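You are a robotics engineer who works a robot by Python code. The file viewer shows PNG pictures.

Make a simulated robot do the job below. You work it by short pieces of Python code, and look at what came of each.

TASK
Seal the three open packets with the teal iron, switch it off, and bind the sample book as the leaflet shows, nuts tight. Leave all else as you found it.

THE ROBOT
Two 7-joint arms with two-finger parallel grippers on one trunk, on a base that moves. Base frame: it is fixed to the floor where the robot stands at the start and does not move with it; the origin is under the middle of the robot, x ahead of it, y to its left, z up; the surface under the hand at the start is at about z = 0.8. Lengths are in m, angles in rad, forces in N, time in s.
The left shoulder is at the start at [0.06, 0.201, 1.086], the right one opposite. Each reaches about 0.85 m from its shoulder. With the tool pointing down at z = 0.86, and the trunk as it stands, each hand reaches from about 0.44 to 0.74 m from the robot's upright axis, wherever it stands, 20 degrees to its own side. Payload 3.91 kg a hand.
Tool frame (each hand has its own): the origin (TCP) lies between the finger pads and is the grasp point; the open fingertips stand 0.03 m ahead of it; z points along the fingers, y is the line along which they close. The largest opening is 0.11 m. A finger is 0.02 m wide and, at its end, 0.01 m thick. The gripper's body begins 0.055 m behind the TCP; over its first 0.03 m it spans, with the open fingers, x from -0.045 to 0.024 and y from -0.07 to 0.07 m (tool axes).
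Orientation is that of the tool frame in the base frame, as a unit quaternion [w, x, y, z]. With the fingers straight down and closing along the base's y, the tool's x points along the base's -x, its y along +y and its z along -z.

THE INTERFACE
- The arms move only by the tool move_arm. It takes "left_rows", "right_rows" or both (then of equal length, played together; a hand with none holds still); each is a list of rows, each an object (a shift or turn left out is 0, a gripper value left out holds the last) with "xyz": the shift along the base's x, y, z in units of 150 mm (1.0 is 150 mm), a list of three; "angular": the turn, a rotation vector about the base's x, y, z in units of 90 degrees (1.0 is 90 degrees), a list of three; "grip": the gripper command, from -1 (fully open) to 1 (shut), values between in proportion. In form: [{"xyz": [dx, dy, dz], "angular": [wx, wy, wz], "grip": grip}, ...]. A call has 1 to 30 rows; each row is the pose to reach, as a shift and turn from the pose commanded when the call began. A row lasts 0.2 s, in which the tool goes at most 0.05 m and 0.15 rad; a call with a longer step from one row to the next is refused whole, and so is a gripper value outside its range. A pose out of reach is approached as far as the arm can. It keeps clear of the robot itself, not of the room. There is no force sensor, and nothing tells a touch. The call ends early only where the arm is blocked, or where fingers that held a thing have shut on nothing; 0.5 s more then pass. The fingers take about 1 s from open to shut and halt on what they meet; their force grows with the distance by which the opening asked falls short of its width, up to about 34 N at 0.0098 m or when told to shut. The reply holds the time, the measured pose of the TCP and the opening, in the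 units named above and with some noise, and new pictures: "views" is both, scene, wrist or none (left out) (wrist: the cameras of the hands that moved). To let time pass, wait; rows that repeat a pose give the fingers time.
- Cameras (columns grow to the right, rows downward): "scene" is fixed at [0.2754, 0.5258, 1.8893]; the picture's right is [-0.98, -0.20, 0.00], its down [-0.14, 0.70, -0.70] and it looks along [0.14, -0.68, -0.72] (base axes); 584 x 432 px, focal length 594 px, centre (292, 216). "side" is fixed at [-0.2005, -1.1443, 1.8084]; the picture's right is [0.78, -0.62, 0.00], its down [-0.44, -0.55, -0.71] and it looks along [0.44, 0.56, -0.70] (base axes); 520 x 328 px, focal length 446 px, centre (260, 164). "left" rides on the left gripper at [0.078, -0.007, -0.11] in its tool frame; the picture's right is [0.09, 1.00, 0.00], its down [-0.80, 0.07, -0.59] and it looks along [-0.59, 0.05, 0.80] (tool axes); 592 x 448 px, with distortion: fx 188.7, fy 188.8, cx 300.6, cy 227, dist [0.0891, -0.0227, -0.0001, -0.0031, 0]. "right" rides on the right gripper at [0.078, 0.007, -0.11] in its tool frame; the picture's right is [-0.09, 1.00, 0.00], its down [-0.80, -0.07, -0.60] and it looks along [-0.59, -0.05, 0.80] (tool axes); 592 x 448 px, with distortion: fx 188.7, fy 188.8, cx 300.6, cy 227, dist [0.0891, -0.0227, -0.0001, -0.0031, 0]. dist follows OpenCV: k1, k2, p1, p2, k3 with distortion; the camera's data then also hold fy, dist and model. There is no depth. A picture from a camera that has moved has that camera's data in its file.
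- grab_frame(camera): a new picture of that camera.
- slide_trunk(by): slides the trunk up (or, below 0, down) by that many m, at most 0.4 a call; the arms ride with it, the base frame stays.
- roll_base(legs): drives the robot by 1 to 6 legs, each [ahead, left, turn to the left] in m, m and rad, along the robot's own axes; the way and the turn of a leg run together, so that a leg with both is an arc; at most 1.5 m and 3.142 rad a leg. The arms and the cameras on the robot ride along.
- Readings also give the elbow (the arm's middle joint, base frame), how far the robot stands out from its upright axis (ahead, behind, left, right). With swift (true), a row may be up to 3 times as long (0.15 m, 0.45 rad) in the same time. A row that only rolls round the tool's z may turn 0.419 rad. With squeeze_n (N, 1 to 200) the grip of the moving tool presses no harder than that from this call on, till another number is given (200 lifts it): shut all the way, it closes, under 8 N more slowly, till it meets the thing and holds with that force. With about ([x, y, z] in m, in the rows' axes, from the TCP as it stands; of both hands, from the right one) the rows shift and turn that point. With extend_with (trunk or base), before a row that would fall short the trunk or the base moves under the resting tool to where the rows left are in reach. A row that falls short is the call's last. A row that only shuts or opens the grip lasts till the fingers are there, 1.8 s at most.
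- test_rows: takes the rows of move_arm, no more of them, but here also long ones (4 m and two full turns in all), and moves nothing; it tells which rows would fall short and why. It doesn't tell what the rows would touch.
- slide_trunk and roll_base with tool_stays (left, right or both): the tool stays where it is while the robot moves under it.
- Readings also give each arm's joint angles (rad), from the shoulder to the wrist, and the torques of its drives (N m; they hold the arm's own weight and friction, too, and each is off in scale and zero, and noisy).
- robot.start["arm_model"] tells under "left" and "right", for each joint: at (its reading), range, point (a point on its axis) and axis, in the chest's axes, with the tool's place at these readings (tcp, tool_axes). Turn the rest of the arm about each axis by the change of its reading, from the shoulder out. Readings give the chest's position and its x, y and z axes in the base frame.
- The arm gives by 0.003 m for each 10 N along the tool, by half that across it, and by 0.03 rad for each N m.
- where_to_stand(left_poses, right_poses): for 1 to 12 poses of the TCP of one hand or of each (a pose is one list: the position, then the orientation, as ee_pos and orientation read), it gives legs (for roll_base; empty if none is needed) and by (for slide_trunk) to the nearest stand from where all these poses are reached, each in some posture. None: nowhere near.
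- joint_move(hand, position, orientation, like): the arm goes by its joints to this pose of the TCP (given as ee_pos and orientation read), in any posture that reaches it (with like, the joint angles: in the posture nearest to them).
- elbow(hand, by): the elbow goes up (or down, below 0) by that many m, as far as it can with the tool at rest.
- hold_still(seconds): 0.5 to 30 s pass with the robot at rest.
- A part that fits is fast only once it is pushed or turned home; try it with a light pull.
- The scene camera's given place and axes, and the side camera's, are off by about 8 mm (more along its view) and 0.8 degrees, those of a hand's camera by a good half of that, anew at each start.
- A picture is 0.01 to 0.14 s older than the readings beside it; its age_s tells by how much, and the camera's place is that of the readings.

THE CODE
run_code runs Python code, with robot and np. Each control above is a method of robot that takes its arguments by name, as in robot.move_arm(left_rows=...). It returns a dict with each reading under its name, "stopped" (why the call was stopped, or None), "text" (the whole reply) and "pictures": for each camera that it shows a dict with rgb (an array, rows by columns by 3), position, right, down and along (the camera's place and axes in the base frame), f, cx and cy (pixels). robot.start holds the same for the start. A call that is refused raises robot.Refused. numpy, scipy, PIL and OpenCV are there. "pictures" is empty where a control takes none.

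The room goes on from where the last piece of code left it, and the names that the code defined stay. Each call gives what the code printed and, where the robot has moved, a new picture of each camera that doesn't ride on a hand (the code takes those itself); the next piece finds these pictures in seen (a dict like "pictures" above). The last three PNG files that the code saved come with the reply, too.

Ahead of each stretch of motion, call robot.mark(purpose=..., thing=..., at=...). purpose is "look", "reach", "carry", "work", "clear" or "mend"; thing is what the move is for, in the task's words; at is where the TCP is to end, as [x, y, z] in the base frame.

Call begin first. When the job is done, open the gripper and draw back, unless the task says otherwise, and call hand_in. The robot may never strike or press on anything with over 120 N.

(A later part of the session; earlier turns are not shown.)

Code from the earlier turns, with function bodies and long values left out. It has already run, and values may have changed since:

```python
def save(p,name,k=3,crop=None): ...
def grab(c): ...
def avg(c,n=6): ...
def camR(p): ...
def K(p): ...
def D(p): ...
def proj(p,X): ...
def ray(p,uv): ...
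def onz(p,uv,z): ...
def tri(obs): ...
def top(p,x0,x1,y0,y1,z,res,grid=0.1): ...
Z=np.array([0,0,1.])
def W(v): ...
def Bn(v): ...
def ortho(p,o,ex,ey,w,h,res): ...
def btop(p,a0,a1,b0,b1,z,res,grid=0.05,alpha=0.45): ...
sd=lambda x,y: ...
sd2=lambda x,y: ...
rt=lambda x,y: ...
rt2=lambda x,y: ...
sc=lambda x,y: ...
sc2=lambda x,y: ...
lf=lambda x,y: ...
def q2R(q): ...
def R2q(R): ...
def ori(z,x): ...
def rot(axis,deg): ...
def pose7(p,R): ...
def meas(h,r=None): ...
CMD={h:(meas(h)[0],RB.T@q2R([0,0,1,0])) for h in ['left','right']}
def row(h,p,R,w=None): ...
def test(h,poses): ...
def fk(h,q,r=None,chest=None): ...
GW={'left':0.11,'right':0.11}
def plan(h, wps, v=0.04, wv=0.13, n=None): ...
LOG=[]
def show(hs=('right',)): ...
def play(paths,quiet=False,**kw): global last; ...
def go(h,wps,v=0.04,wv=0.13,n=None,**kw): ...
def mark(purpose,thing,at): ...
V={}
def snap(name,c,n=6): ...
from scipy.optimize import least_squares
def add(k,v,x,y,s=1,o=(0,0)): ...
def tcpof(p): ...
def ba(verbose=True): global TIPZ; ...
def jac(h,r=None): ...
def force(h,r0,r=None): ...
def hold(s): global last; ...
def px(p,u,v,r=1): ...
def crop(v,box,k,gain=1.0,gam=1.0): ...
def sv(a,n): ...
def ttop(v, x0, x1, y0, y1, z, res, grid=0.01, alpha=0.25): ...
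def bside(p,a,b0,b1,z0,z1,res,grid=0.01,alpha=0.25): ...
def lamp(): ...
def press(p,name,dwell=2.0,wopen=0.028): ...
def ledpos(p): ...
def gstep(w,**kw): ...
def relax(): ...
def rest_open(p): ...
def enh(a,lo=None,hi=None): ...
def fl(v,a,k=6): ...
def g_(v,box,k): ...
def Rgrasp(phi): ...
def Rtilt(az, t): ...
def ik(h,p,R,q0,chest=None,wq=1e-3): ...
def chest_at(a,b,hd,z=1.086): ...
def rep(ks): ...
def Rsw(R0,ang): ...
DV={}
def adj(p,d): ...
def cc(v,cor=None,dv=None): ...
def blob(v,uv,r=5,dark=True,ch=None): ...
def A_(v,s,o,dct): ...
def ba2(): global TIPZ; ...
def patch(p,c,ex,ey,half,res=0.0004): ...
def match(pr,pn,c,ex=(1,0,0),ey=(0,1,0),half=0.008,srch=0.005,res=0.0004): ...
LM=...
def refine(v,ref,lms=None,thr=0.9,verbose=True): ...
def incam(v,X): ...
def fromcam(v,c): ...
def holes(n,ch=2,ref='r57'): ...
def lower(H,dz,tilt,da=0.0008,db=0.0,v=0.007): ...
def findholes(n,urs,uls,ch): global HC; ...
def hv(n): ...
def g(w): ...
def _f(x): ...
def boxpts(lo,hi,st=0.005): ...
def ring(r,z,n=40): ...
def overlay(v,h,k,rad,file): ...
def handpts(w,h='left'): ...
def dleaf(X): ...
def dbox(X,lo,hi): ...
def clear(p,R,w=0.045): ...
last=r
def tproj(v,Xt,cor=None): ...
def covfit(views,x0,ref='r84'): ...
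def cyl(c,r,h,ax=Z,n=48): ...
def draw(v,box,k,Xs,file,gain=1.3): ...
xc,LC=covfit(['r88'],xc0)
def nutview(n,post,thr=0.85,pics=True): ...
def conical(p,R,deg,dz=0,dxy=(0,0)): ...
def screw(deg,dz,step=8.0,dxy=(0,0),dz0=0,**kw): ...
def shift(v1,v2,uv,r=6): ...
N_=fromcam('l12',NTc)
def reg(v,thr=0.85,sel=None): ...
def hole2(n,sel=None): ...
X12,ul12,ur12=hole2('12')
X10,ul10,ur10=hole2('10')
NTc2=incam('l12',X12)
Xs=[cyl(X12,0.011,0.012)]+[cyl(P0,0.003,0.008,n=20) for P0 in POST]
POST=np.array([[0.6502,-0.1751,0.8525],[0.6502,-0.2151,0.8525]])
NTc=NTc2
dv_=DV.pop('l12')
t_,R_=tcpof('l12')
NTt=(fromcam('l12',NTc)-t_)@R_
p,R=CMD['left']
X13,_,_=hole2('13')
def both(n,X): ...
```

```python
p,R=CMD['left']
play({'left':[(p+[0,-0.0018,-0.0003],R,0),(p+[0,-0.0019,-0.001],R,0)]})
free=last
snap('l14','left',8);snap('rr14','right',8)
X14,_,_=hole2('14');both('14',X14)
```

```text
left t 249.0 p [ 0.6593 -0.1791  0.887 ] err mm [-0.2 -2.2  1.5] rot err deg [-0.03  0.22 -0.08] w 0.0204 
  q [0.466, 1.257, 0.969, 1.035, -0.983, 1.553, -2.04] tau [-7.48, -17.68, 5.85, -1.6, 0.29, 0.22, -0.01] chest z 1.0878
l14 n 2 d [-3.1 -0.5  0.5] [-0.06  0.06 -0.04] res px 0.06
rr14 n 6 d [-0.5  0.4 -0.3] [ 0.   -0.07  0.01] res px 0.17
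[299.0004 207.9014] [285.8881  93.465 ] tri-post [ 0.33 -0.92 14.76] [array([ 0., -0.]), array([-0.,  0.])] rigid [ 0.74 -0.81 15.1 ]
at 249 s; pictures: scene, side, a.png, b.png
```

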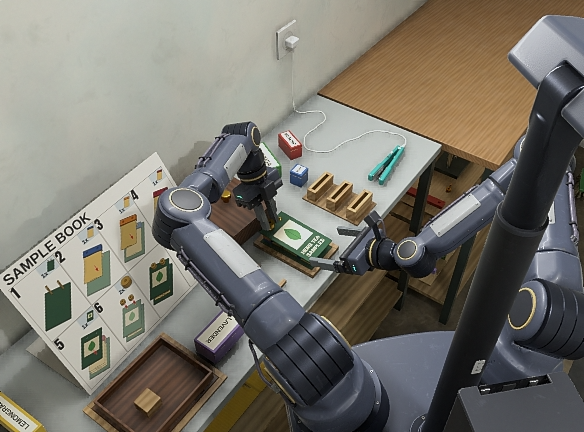

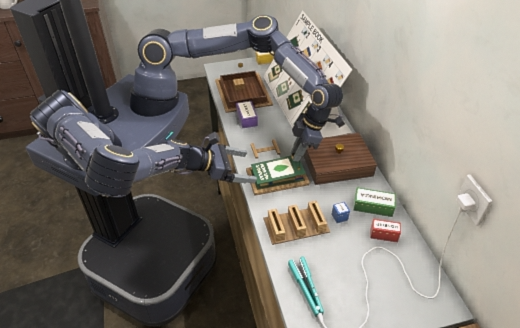

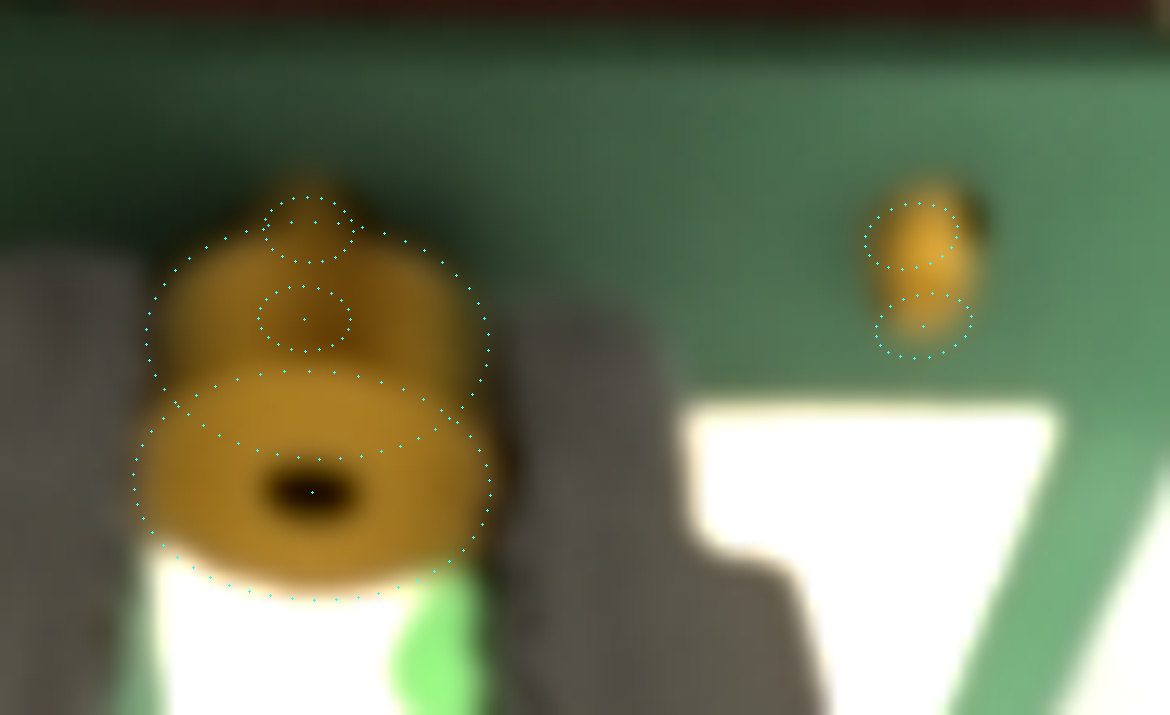

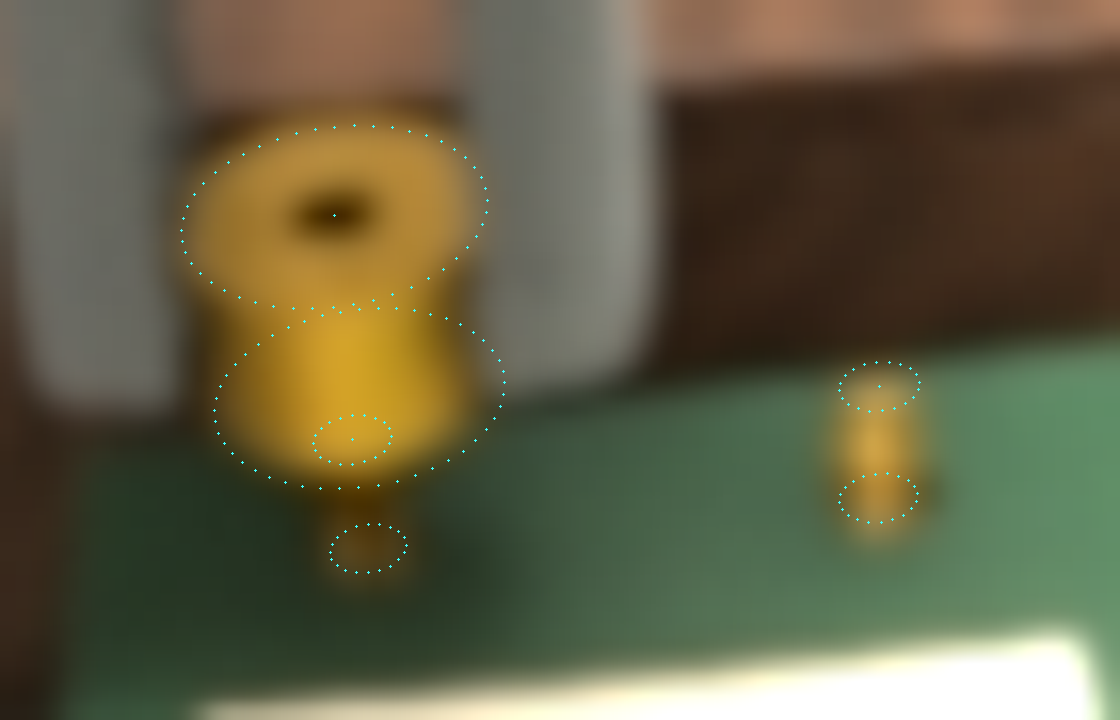

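```python
p,R=CMD['left']
play({'left':[(p+[-0.0001,0.0006,-0.001],R,0),(p+[-0.0001,0.0006,-0.002],R,0),(p+[-0.0001,0.0006,-0.0035],R,0)]})
print(force('left',free))
snap('l15','left',8);snap('rr15','right',8)
X15,_,_=hole2('15');both('15',X15)
```

```text
left t 250.0 p [ 0.6577 -0.1764  0.8831] err mm [-1.7 -0.1  1.1] rot err deg [-0.01  0.22  0.03] w 0.0204 
  q [0.471, 1.26, 0.965, 1.04, -0.984, 1.545, -2.039] tau [-6.8, -17.69, 5.8, -1.08, 0.23, 0.1, -0.01] chest z 1.0878
[-0.4  1.3 -0. ]
l15 n 2 d [-1.3 -1.2  0.8] [-0.11  0.05 -0.05] res px 0.07
rr15 n 6 d [-0.5  0.4 -0.3] [ 0.   -0.08  0.01] res px 0.18
[298.9817 207.8971] [285.3371  97.0484] tri-post [ 0.24  0.25 11.18] [array([ 0., -0.]), array([-0.,  0.])] rigid [ 0.66  0.37 11.54]
at 250 s; pictures: scene, side, a.png, b.png
```

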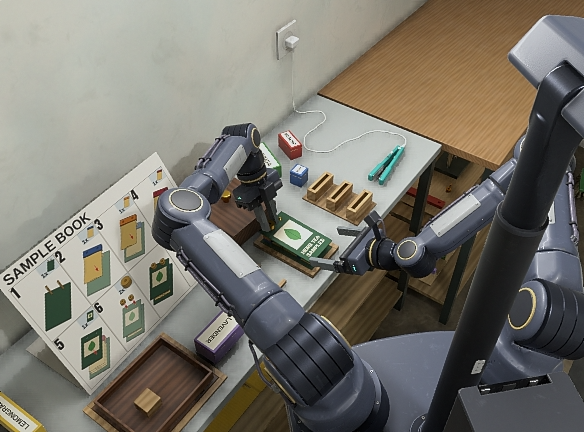

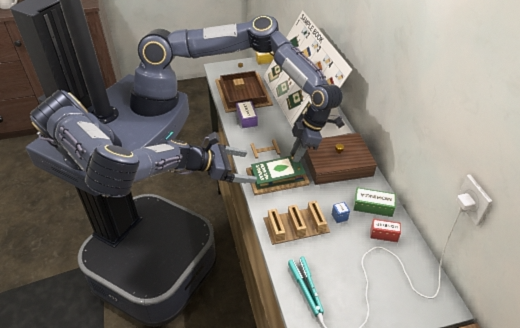

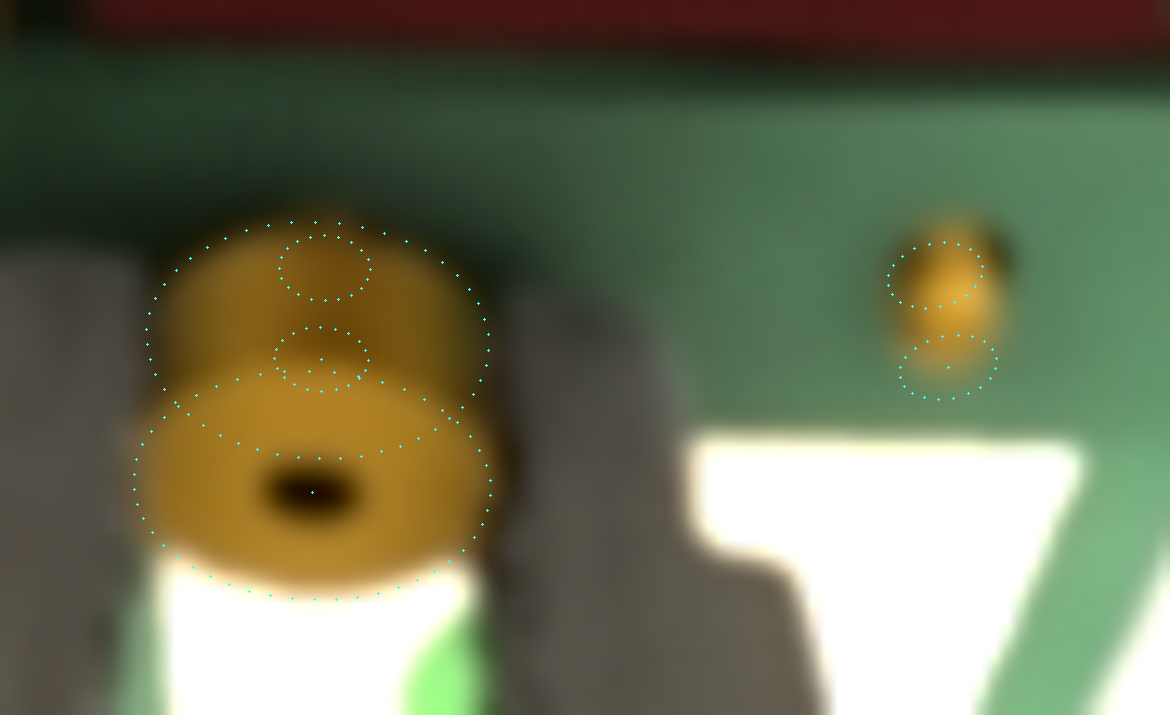

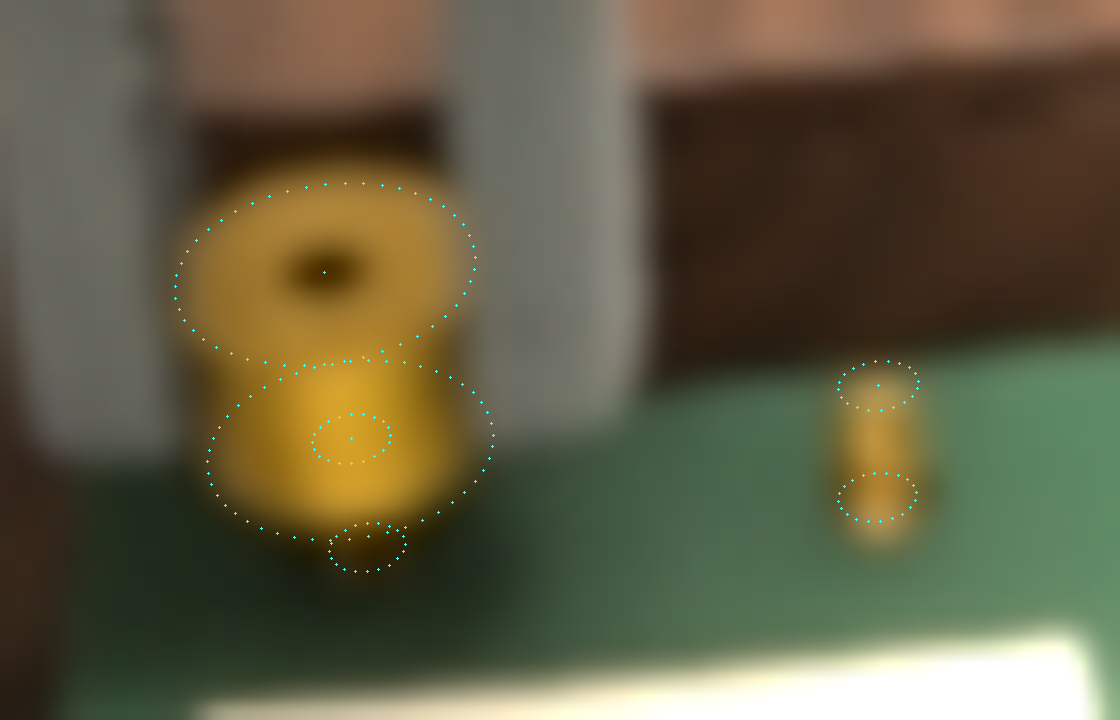

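```python
p,R=CMD['left']
mark('work','brass nut',p-[0,0,0.005])
play({'left':[(p+[0,0,-0.0015],R,0),(p+[0,0,-0.003],R,0),(p+[0,0,-0.0045],R,0)]})
print(force('left',free))
snap('l16','left',8);snap('rr16','right',8)
X16,_,_=hole2('16');both('16',X16)
```

```text
left t 251.1 p [ 0.6591 -0.178   0.8777] err mm [-0.3 -1.7  0.2] rot err deg [-0.12  0.11 -0.09] w 0.0204 
  q [0.471, 1.267, 0.96, 1.038, -0.988, 1.538, -2.042] tau [-6.54, -17.58, 5.77, -1.4, 0.2, 0.05, 0.01] chest z 1.0878
[ 0.3  1.  -0.6]
l16 n 2 d [-2.8 -0.8  0.6] [-0.07  0.05 -0.04] res px 0.05
rr16 n 6 d [-0.7  0.2 -0.1] [-0.01 -0.06  0.08] res px 0.21
[299.0213 207.9223] [286.466  101.8194] tri-post [0.1  0.04 6.27] [array([ 0., -0.]), array([-0.,  0.])] rigid [0.24 0.18 6.36]
at 251 s; pictures: scene, side, a.png, b.png
```

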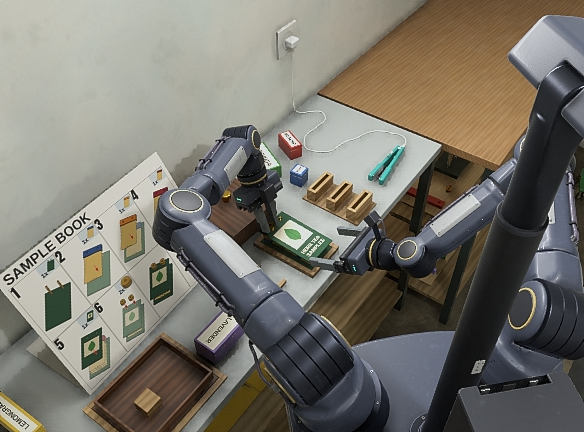

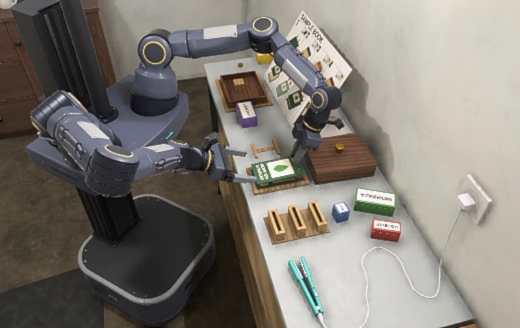

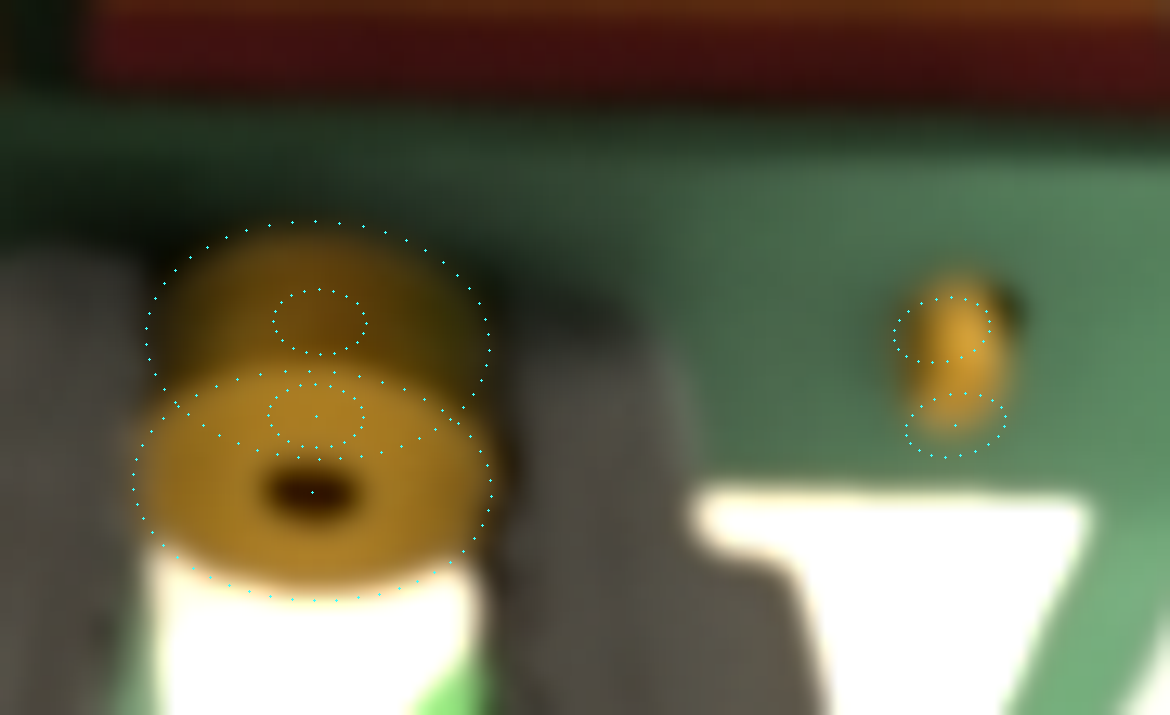

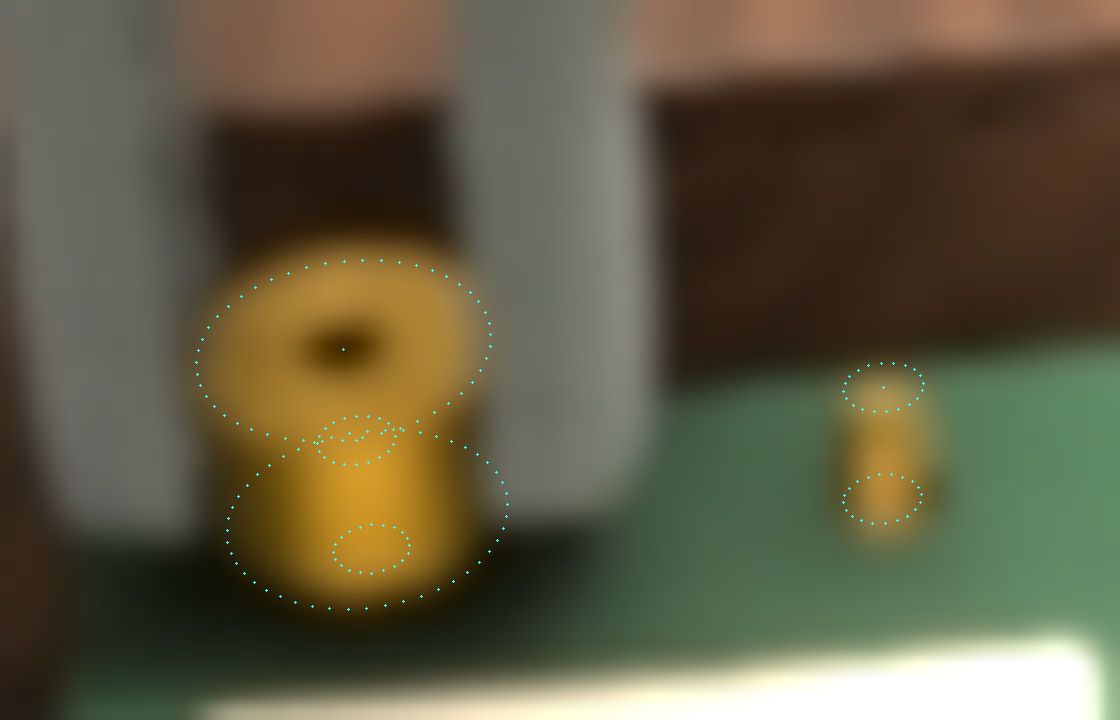

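```python
p,R=CMD['left'];cn=p+R@NTt;print((cn-POST[0])*1000)
def azof(R): return np.degrees(np.arctan2(R[1,0],R[0,0]))
az0=azof(R);print(az0)
pv=np.array([cn[0],cn[1],0.8785])
mark('reach','brass nut',pv)
rows_=[(p,R,0.038)]
for i in (1,2,3):
    R_=Rtilt(az0+3*i,20-20*i/3);rows_.append((p+(pv+[0,0,0.002]-p)*i/3,R_,0.038))
AZ1=280;n_=int(np.ceil((AZ1-az0-9)/23))
for i in range(1,n_+1): rows_.append((pv+[0,0,0.002],Rtilt(az0+9+(AZ1-az0-9)*i/n_,0),0.038))
r=test('left',[x[:2] for x in rows_])
q_=np.array(last['left_joint angles'])
for x in rows_[:4]: q_,e_=ik('left',x[0],x[1],q_)
print(q_,q_[6]+np.radians(AZ1-az0-9))
if 'every row' in r['text']:
    play({'left':rows_})
    snap('l17','left',8);snap('rr17','right',8);reg('l17');reg('rr17')
    u_=blob('l17',proj(cc('l17'),W(POST[0]+[0,0,0.005])),5,ch=0)
    for z_ in (0.002,0.004,0.006): print(z_,(Bn(onz(cc('l17'),u_,POST[0][2]+z_))-POST[0])*1000)
    sv(crop('l17',(235,120,365,240),9,1.2),'a.png');sv(crop('rr17',(255,75,345,135),13,1.2),'b.png');print(last['text'])
```

```text
[ 0.4462 -0.9071  6.03  ]
-4.999999999999969
left hand would fall short: row 12, 13, 14, 15, 16 (row 12: joint 7 at its end (1 is at the shoulder); short by 0.001 m and 1.78 rad; another posture of the arm reaches the last pose; with extend_with the robot looks for a place from which the rows are in reach)
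[ 0.4402  1.1344  0.8629  1.3436 -1.2156  1.2839 -1.6182] 3.1988888517331637
at 251 s; pictures: scene, side
```

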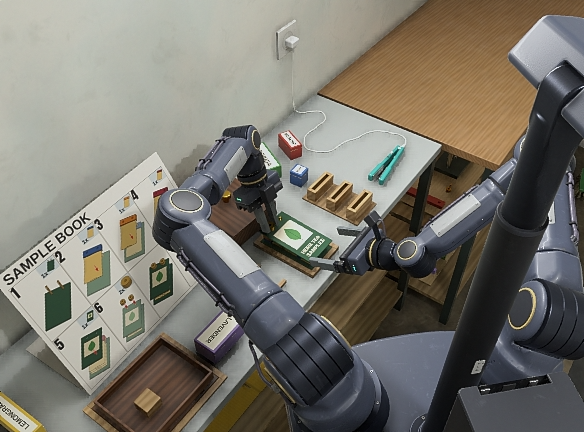

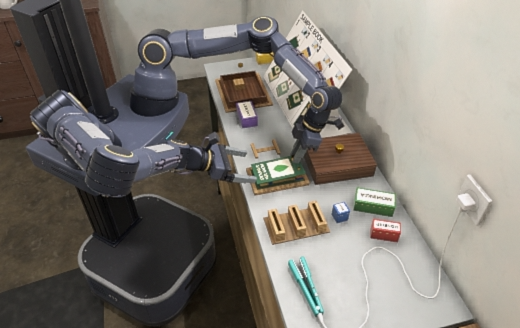

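```python
def roll(deg,dxyz=(0,0,0),w=None,step=23,off=None,pre=None,**kw):
    # turn about the vertical; deg>0 is counter-clockwise; off: point (tool frame) that stays on the axis
    global last
    p,R=CMD['left'];n_=int(np.ceil(abs(deg)/step));w=GW['left'] if w is None else w;rows=[];o=R@(np.zeros(3) if off is None else np.array(off))
    d0=np.zeros(3) if pre is None else np.array(pre)
    if pre is not None: rows.append({'xyz':[float(x) for x in W(d0)/0.15],'grip':g(w)})
    for i in range(1,n_+1):
        a_=deg*i/n_;dp=d0+np.array(dxyz)*i/n_+o-rot(Z,a_)@o
        rows.append({'xyz':[float(x) for x in W(dp)/0.15],'angular':[0,0,a_/90],'grip':g(w)})
    r=robot.move_arm(left_rows=rows,**kw);last=r;LOG.append(r);CMD['left']=(p+dp,rot(Z,deg)@R);GW['left']=w
    if r['stopped']: print('STOPPED',r['stopped'],'\n',r['text'])
    show(['left']);return r
play({'left':rows_[:4]})
q7=last['left_joint angles'][6];dg=np.degrees(2.85-q7);print(dg)
roll(dg)
snap('l17','left',8);snap('rr17','right',8);reg('l17');reg('rr17')
u_=blob('l17',proj(cc('l17'),W(POST[0]+[0,0,0.005])),5,ch=0)
for z_ in (0.002,0.004,0.006): print(z_,(Bn(onz(cc('l17'),u_,POST[0][2]+z_))-POST[0])*1000)
sv(crop('l17',(235,120,365,240),9,1.2),'a.png');sv(crop('rr17',(255,75,345,135),13,1.2),'b.png');print(last['text'])
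```

```text
left t 252.6 p [ 0.6486 -0.1759  0.882 ] err mm [-2.   0.1  1.5] rot err deg [-0.36  0.03 -0.31] w 0.0385 
  q [0.464, 1.114, 0.876, 1.382, -1.213, 1.267, -1.614] tau [-6.31, -16.2, 6.37, -2.11, 0.04, -0.03, -0.03] chest z 1.0857
255.7683597463995
left t 255.4 p [ 0.6506 -0.1784  0.8823] err mm [-0.  -2.4  1.8] rot err deg [ 0.14  0.18 -0.03] w 0.0385 
  q [0.112, 0.932, 0.227, 1.372, -0.661, 0.974, 2.601] tau [-6.09, -16.84, 3.69, -3.69, -0.08, -0.12, -0.04] chest z 1.0861
l17 n 5 d [-0.1  1.7  0.9] [-0.02  0.15 -0.08] res px 0.19
rr17 n 6 d [-0.7  2.2 -2. ] [-0.67 -0.01 -0.04] res px 0.19
0.002 [1.2391 2.2334 2.    ]
0.004 [1.1068 1.0753 4.    ]
0.006 [ 0.9744 -0.0828  6.    ]
time: 255.4
left_ee_pos: [0.5203, -0.4294, 0.8823]
left_orientation: [0.0, -0.466, 0.885, 0.002]
left_gripper_width: 0.0385
left_joint angles: [0.112, 0.932, 0.227, 1.372, -0.661, 0.974, 2.601]
left_joint torques: [-6.09, -16.84, 3.69, -3.69, -0.08, -0.12, -0.04]
left_elbow: [0.5317, -0.1693, 1.2644]
right_ee_pos: [0.356, -0.3719, 0.8795]
right_orientation: [0.108, 0.827, -0.173, 0.525]
right_gripper_width: 0.1054
right_joint angles: [0.286, 1.267, 0.609, 2.145, -0.113, -0.866, 2.035]
right_joint torques: [-4.38, -12.84, 4.95, 0.69, -0.71, -0.43, 0.06]
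right_elbow: [-0.0278, -0.4319, 1.1518]
left joints allow a turn about the tool's z of: [5.76, -1.396]
trunk travel left (down, up): [-0.53, 0.06]
robot x, y, heading: [0.1338, 0.0274, -1.189]
stands out: [0.642, 0.287, 0.376, 0.394]
chest position: [0.1367, 0.0242, 1.0861]
chest axes: [[0.3709, -0.9287, -0.005], [0.9287, 0.3709, -0.0026], [0.0042, -0.0037, 1.0]]
at 255 s; pictures: scene, side, a.png, b.png
```

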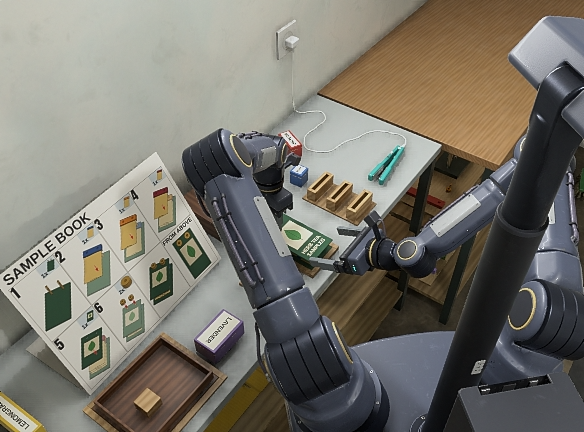

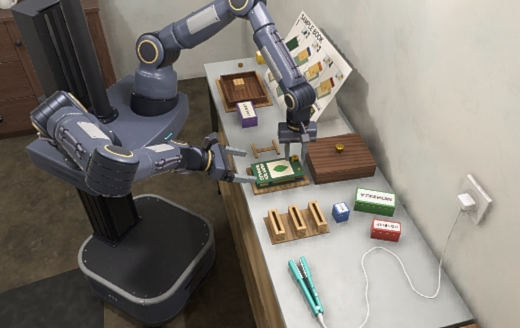

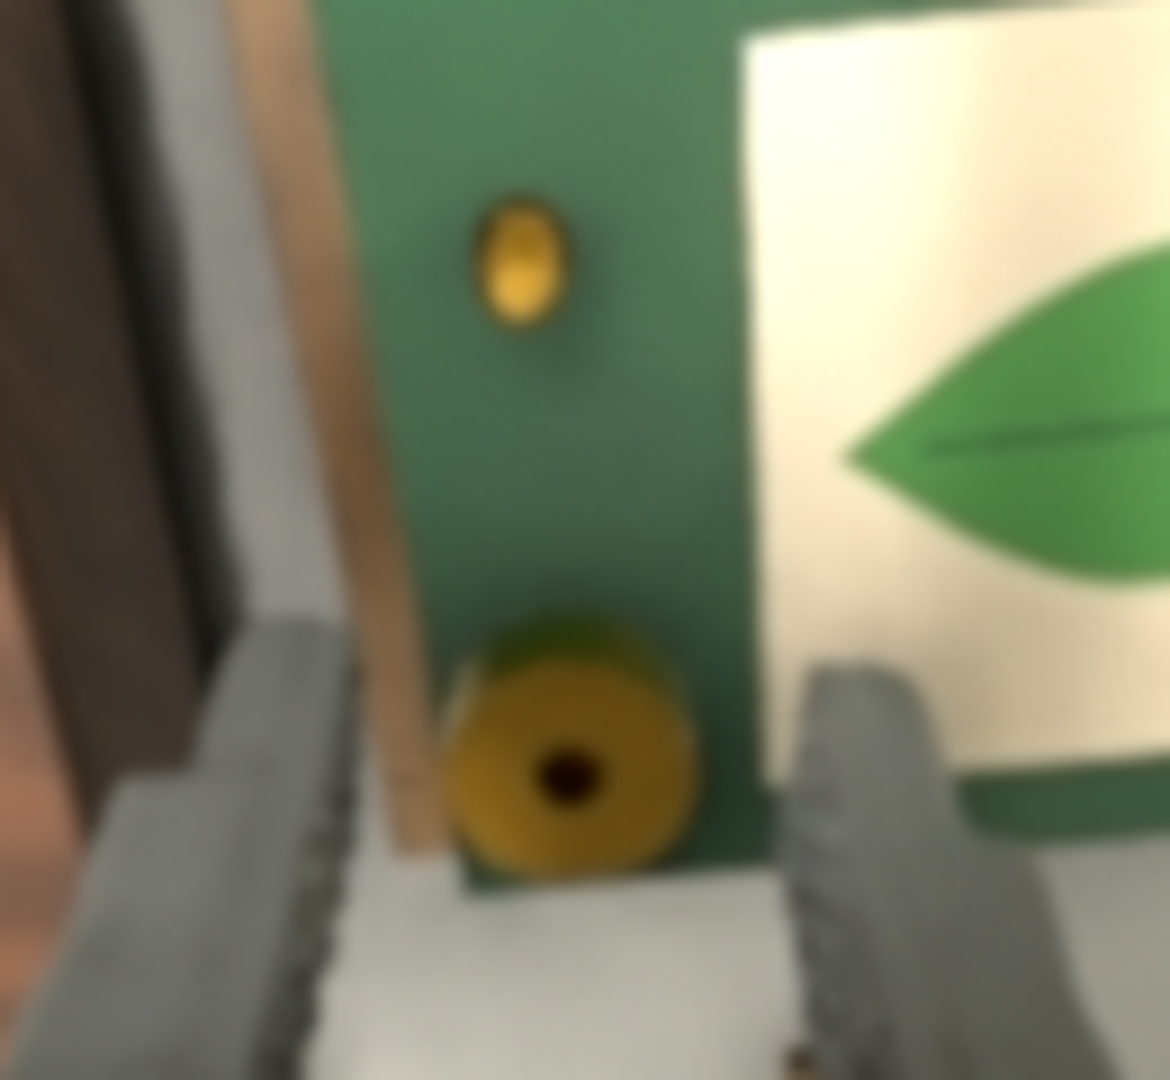

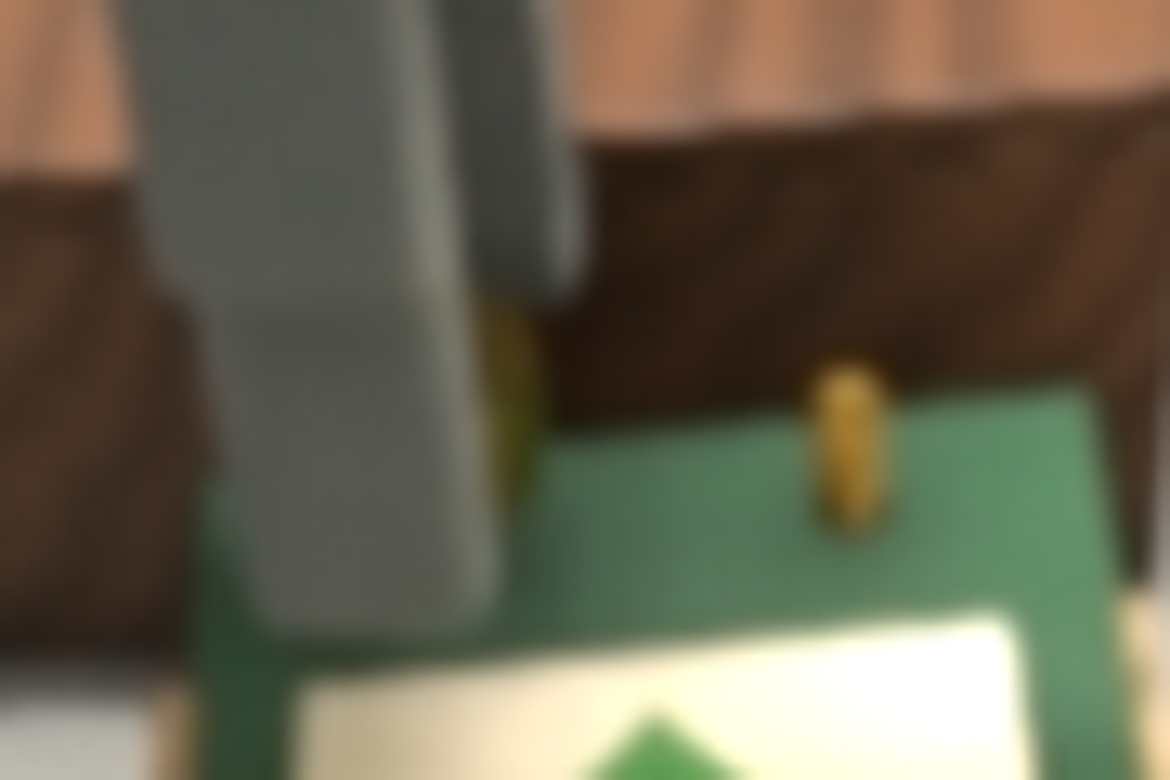

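```python
refine('rr17','r89',LM[8:],thr=0.85);refine('rr16','r89',LM[8:],thr=0.85);DV.pop('l17')
for vs in (['rr16'],['rr17'],['l17'],['l17','rr17']): covfit(vs,xc)
for nm,u_ in {'post-':(320,105),'box r':(348,82),'jig nl':(260,236),'jig nr':(363,231),'leaf':(305,128),'cov nl':(266,210),'cov nr':(353,205),'rack':(410,121)}.items():
    print(nm,[tuple(map(float,shift('rr15',v_,u_))) for v_ in ('rr16','rr17')])
u_=blob('l17',(298.3,206.2),5,ch=0)
for z_ in (0.0,0.002,0.004,0.006): print(z_,(Bn(onz(cc('l17'),u_,POST[0][2]+z_))-POST[0])*1000)
print('post-',(Bn(onz(cc('l17'),(235+521/9,120+290/9),POST[0][2]))-POST[1])*1000,tcpof('l17')[0])
sv(np.hstack([crop(v_,(250,70,375,245),5,1.3) for v_ in ('rr16','rr17')]),'a.png');save(V['l17'],'b.png',2)
```

```text
rr17 n 8 d [ 0.2 -0.9  0.5] [ 0.01 -0.07  0.08] res px 0.12
rr16 n 10 d [-0.3 -0.6  0.2] [-0.01 -0.1   0.07] res px 0.17
['rr16'] 6 [ 0.6516 -0.1965  0.8447] [ 0.46 -2.85 -0.47] rms 0.25
['rr17'] 6 [ 0.6519 -0.1963  0.8405] [ 0.11 -0.84 -0.  ] rms 0.22
['l17'] 5 [ 0.6503 -0.1973  0.8416] [ 0.2  -1.41 -0.15] rms 0.15
['l17', 'rr17'] 11 [ 0.6505 -0.197   0.8413] [ 0.19 -0.8  -0.06] rms 0.44
post- [(0.5, 0.125), (0.625, 1.375)]
box r [(0.0, 0.0), (0.125, 0.0)]
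jig nl [(0.0, 0.0), (0.0, -0.375)]
jig nr [(0.0, 0.0), (0.125, -0.125)]
leaf [(0.375, 0.125), (0.375, 2.125)]
cov nl [(0.0, -0.25), (-1.0, 0.75)]
cov nr [(0.0, 0.125), (0.625, -0.5)]
rack [(0.0, 0.0), (0.0, 0.0)]
0.0 [0.7125 1.4746 0.    ]
0.002 [0.5856 0.3151 2.    ]
0.004 [ 0.4586 -0.8443  4.    ]
0.006 [ 0.3316 -2.0037  6.    ]
post- [ 0.1343 -2.1753  0.    ] [ 0.6504 -0.1789  0.8819]
at 255 s; pictures: a.png, b.png
```

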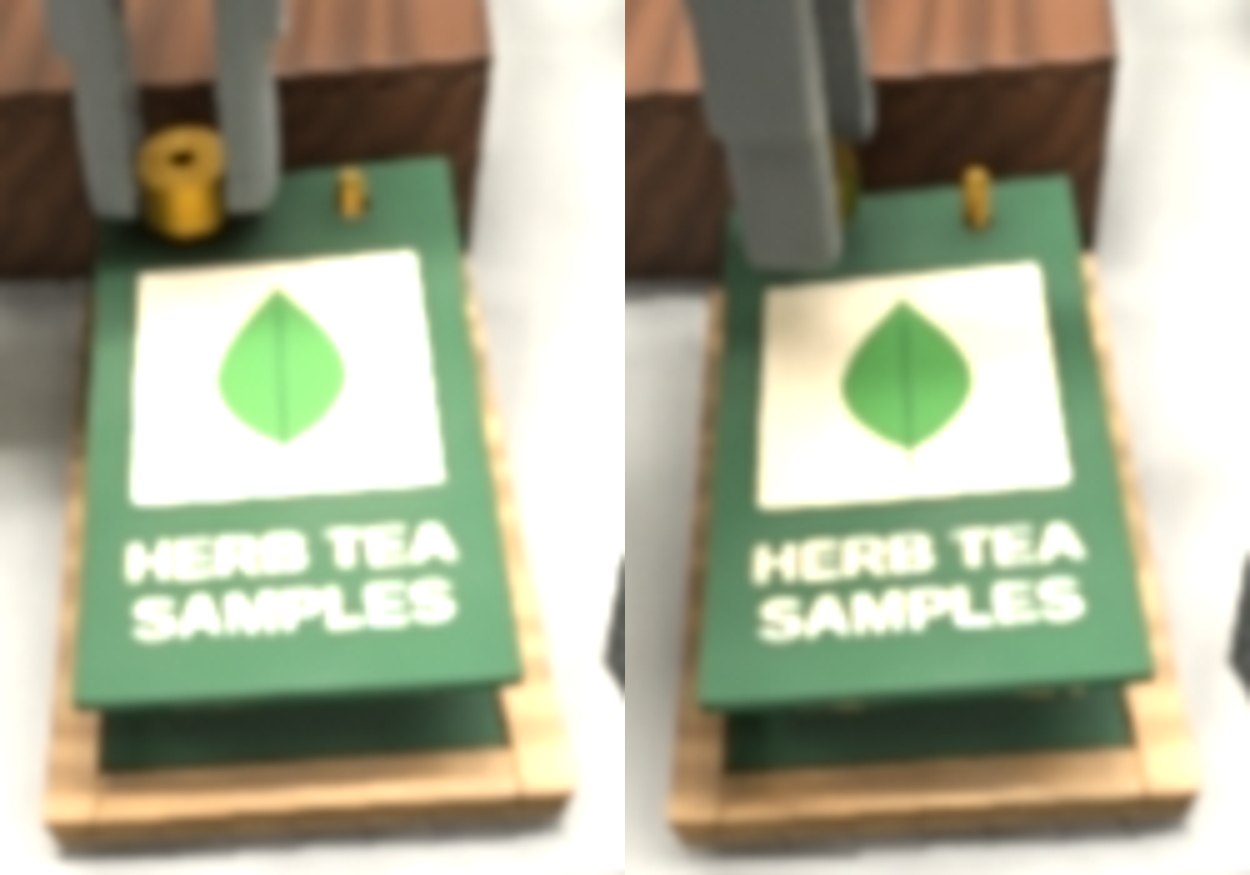

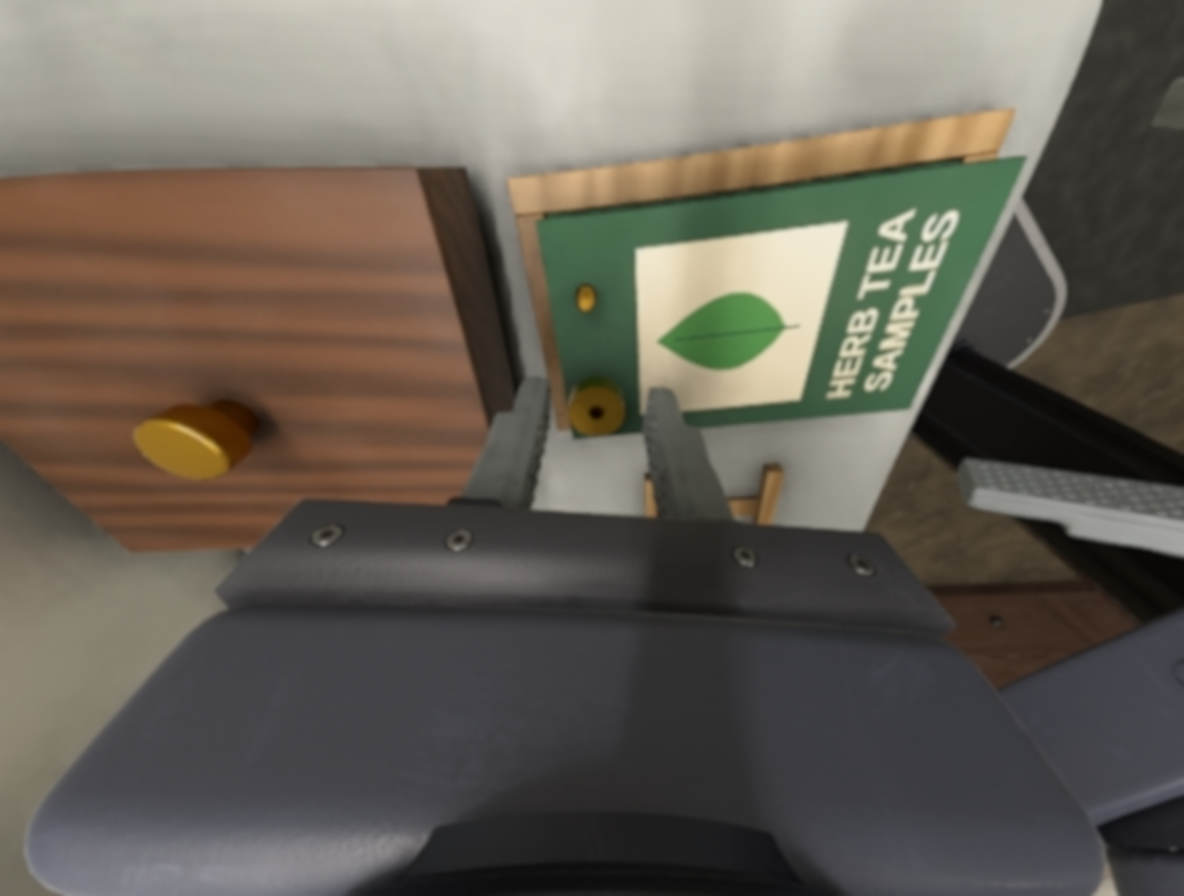

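```python
p,R=CMD['left'];p2=p+[0,0.0015,-0.0048]
play({'left':[(p2,R,0.034),(p2,R,0.0)]})
snap('l18','left',6);snap('rr18','right',6);grip0=last
mark('work','brass nut',p2-[0,0,0.003])
roll(-80,(0,0,-0.0008),step=16)
snap('l19','left',8);snap('rr19','right',8)
def nutz(n,post,z0=0.004):
    v_='rr'+n;refine(v_,'r89',LM[8:],thr=0.85,verbose=False)
    u_=blob(v_,proj(cc(v_),W(post+[0,0,z0])),3.2,ch=0)
    s_=least_squares(lambda x:proj(cc(v_),W(post+[0,x[0],x[1]]))-u_,[0,z0]);print(v_,u_,'b,z mm',np.round(s_.x*1000,2));return s_.x[1]
nutz('16',POST[0],0.006);nutz('19',POST[0])
sv(np.hstack([crop(v_,(265,85,335,130),8,1.3) for v_ in ('rr16','rr19')]),'a.png');sv(np.hstack([crop(v_,(255,160,345,235),6,1.3) for v_ in ('l18','l19')]),'b.png')
```

```text
left t 256.3 p [ 0.6506 -0.1751  0.8768] err mm [-0.1 -0.6  1.1] rot err deg [0.05 0.25 0.12] w 0.0201 
  q [0.117, 0.937, 0.222, 1.375, -0.661, 0.962, 2.599] tau [-7.02, -16.6, 3.85, -3.73, 0.05, -0.03, 0.01] chest z 1.0861
left t 257.8 p [ 0.651  -0.1751  0.8767] err mm [ 0.4 -0.6  1.8] rot err deg [ 0.02 -0.11 -0.05] w 0.0201 
  q [0.262, 0.979, 0.471, 1.382, -0.892, 1.051, 1.326] tau [-6.52, -13.76, 4.6, -1.47, 0.53, 0.52, -0.03] chest z 1.0865
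rr16 [286.4659 101.8194] b,z mm [-0.59  6.96]
rr19 [285.3929 103.3025] b,z mm [0.32 5.32]
at 258 s; pictures: scene, side, a.png, b.png
```

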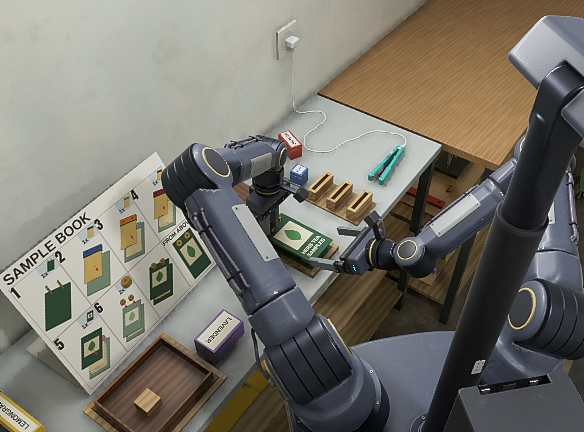

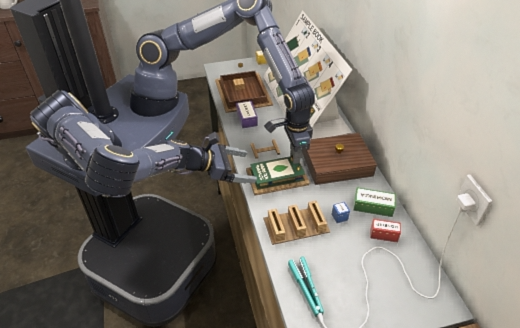

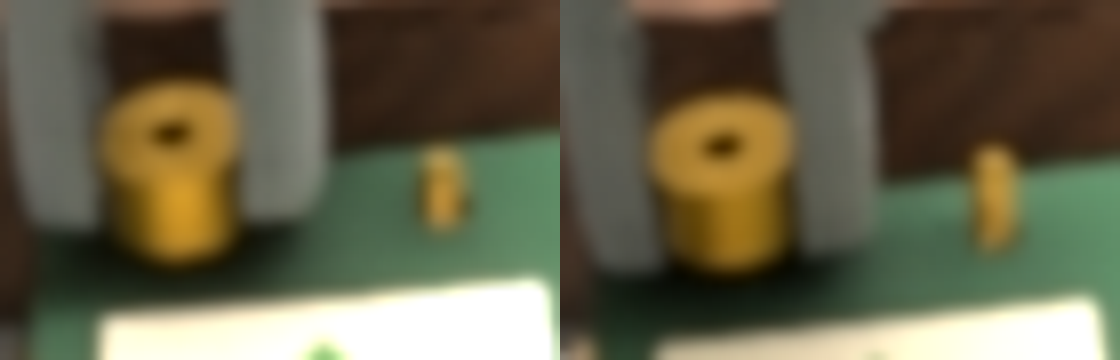

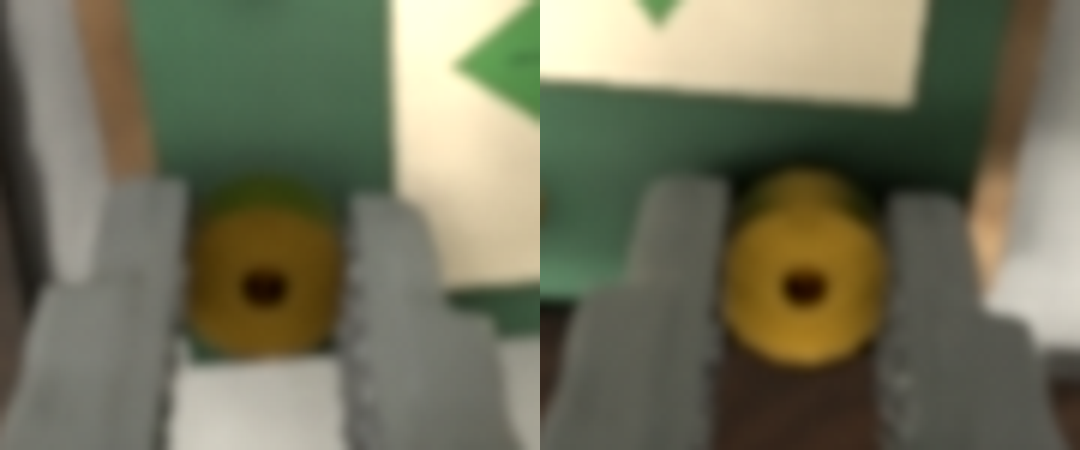

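```python
roll(-170,(0,0,-0.0008),step=17)
snap('l20','left',8);snap('rr20','right',8)
nutz('20',POST[0])
sv(np.hstack([crop(v_,(265,85,335,130),8,1.3) for v_ in ('rr19','rr20')]),'a.png');sv(crop('l20',(255,150,385,235),9,1.3),'b.png');print(last['left joints allow a turn about the tool\'s z of'])
```

```text
left t 260.2 p [ 0.6501 -0.1772  0.8757] err mm [-0.6 -2.7  1.6] rot err deg [-0.25  0.04 -0.27] w 0.0201 
  q [0.466, 1.121, 0.866, 1.384, -1.22, 1.258, -1.513] tau [-5.49, -14.23, 5.04, -1.64, -0.2, -0.33, -0.02] chest z 1.0867
rr20 [285.8885 104.0089] b,z mm [0.33 4.77]
[1.396, -5.76]
at 260 s; pictures: scene, side, a.png, b.png
```

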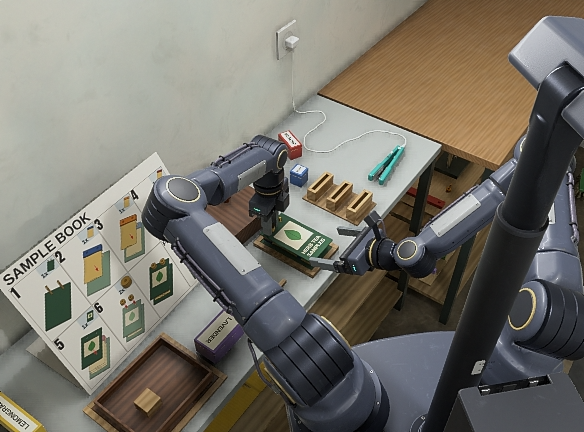

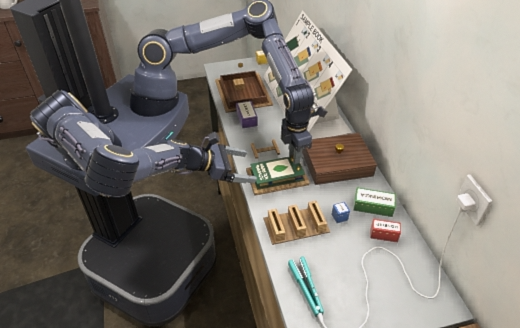

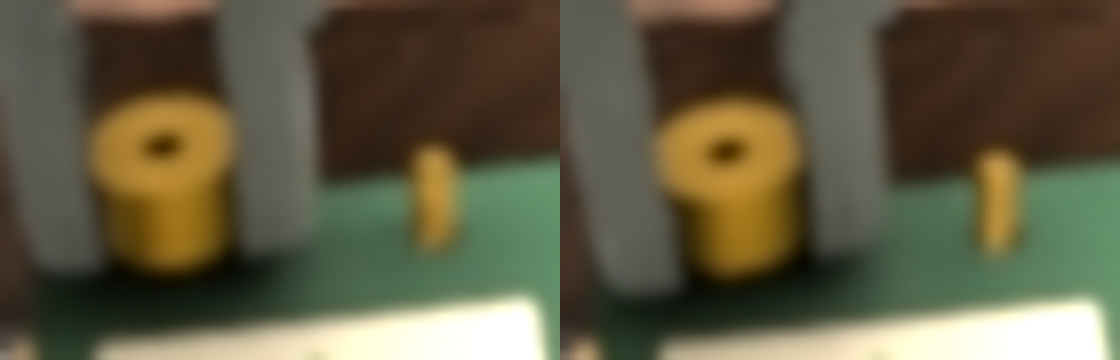

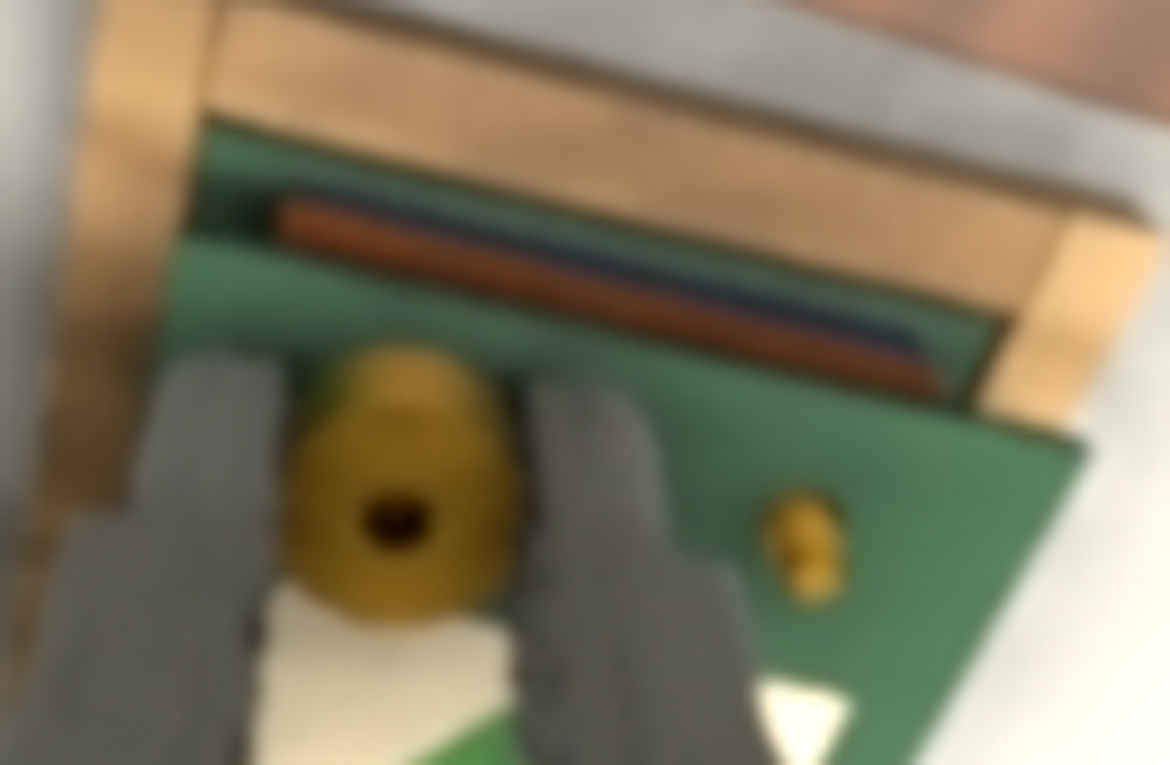

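```python
roll(-78,(0,0,-0.0003),step=16)
snap('l21','left',8);snap('rr21','right',8)
print(tcpof('l18')[0],tcpof('l19')[0],tcpof('l20')[0],tcpof('l21')[0])
sv(np.hstack([crop(v_,(265,85,335,130),8,1.3) for v_ in ('rr20','rr21')]),'a.png');sv(crop('l21',(235,130,365,235),9,1.3),'b.png');print(last['left joints allow a turn about the tool\'s z of'])
```

```text
left t 261.6 p [ 0.6505 -0.1753  0.8759] err mm [-0.1 -0.8  2.1] rot err deg [0.13 0.32 0.  ] w 0.0201 
  q [0.51, 1.173, 0.967, 1.379, -1.3, 1.33, -2.854] tau [-6.98, -13.98, 5.8, -0.76, 0.19, -0.13, -0.02] chest z 1.0868
[ 0.6515 -0.1759  0.8763] [ 0.6517 -0.1753  0.8773] [ 0.6496 -0.1764  0.8759] [ 0.6503 -0.1767  0.8759]
[0.175, -6.283]
at 262 s; pictures: scene, side, a.png, b.png
```

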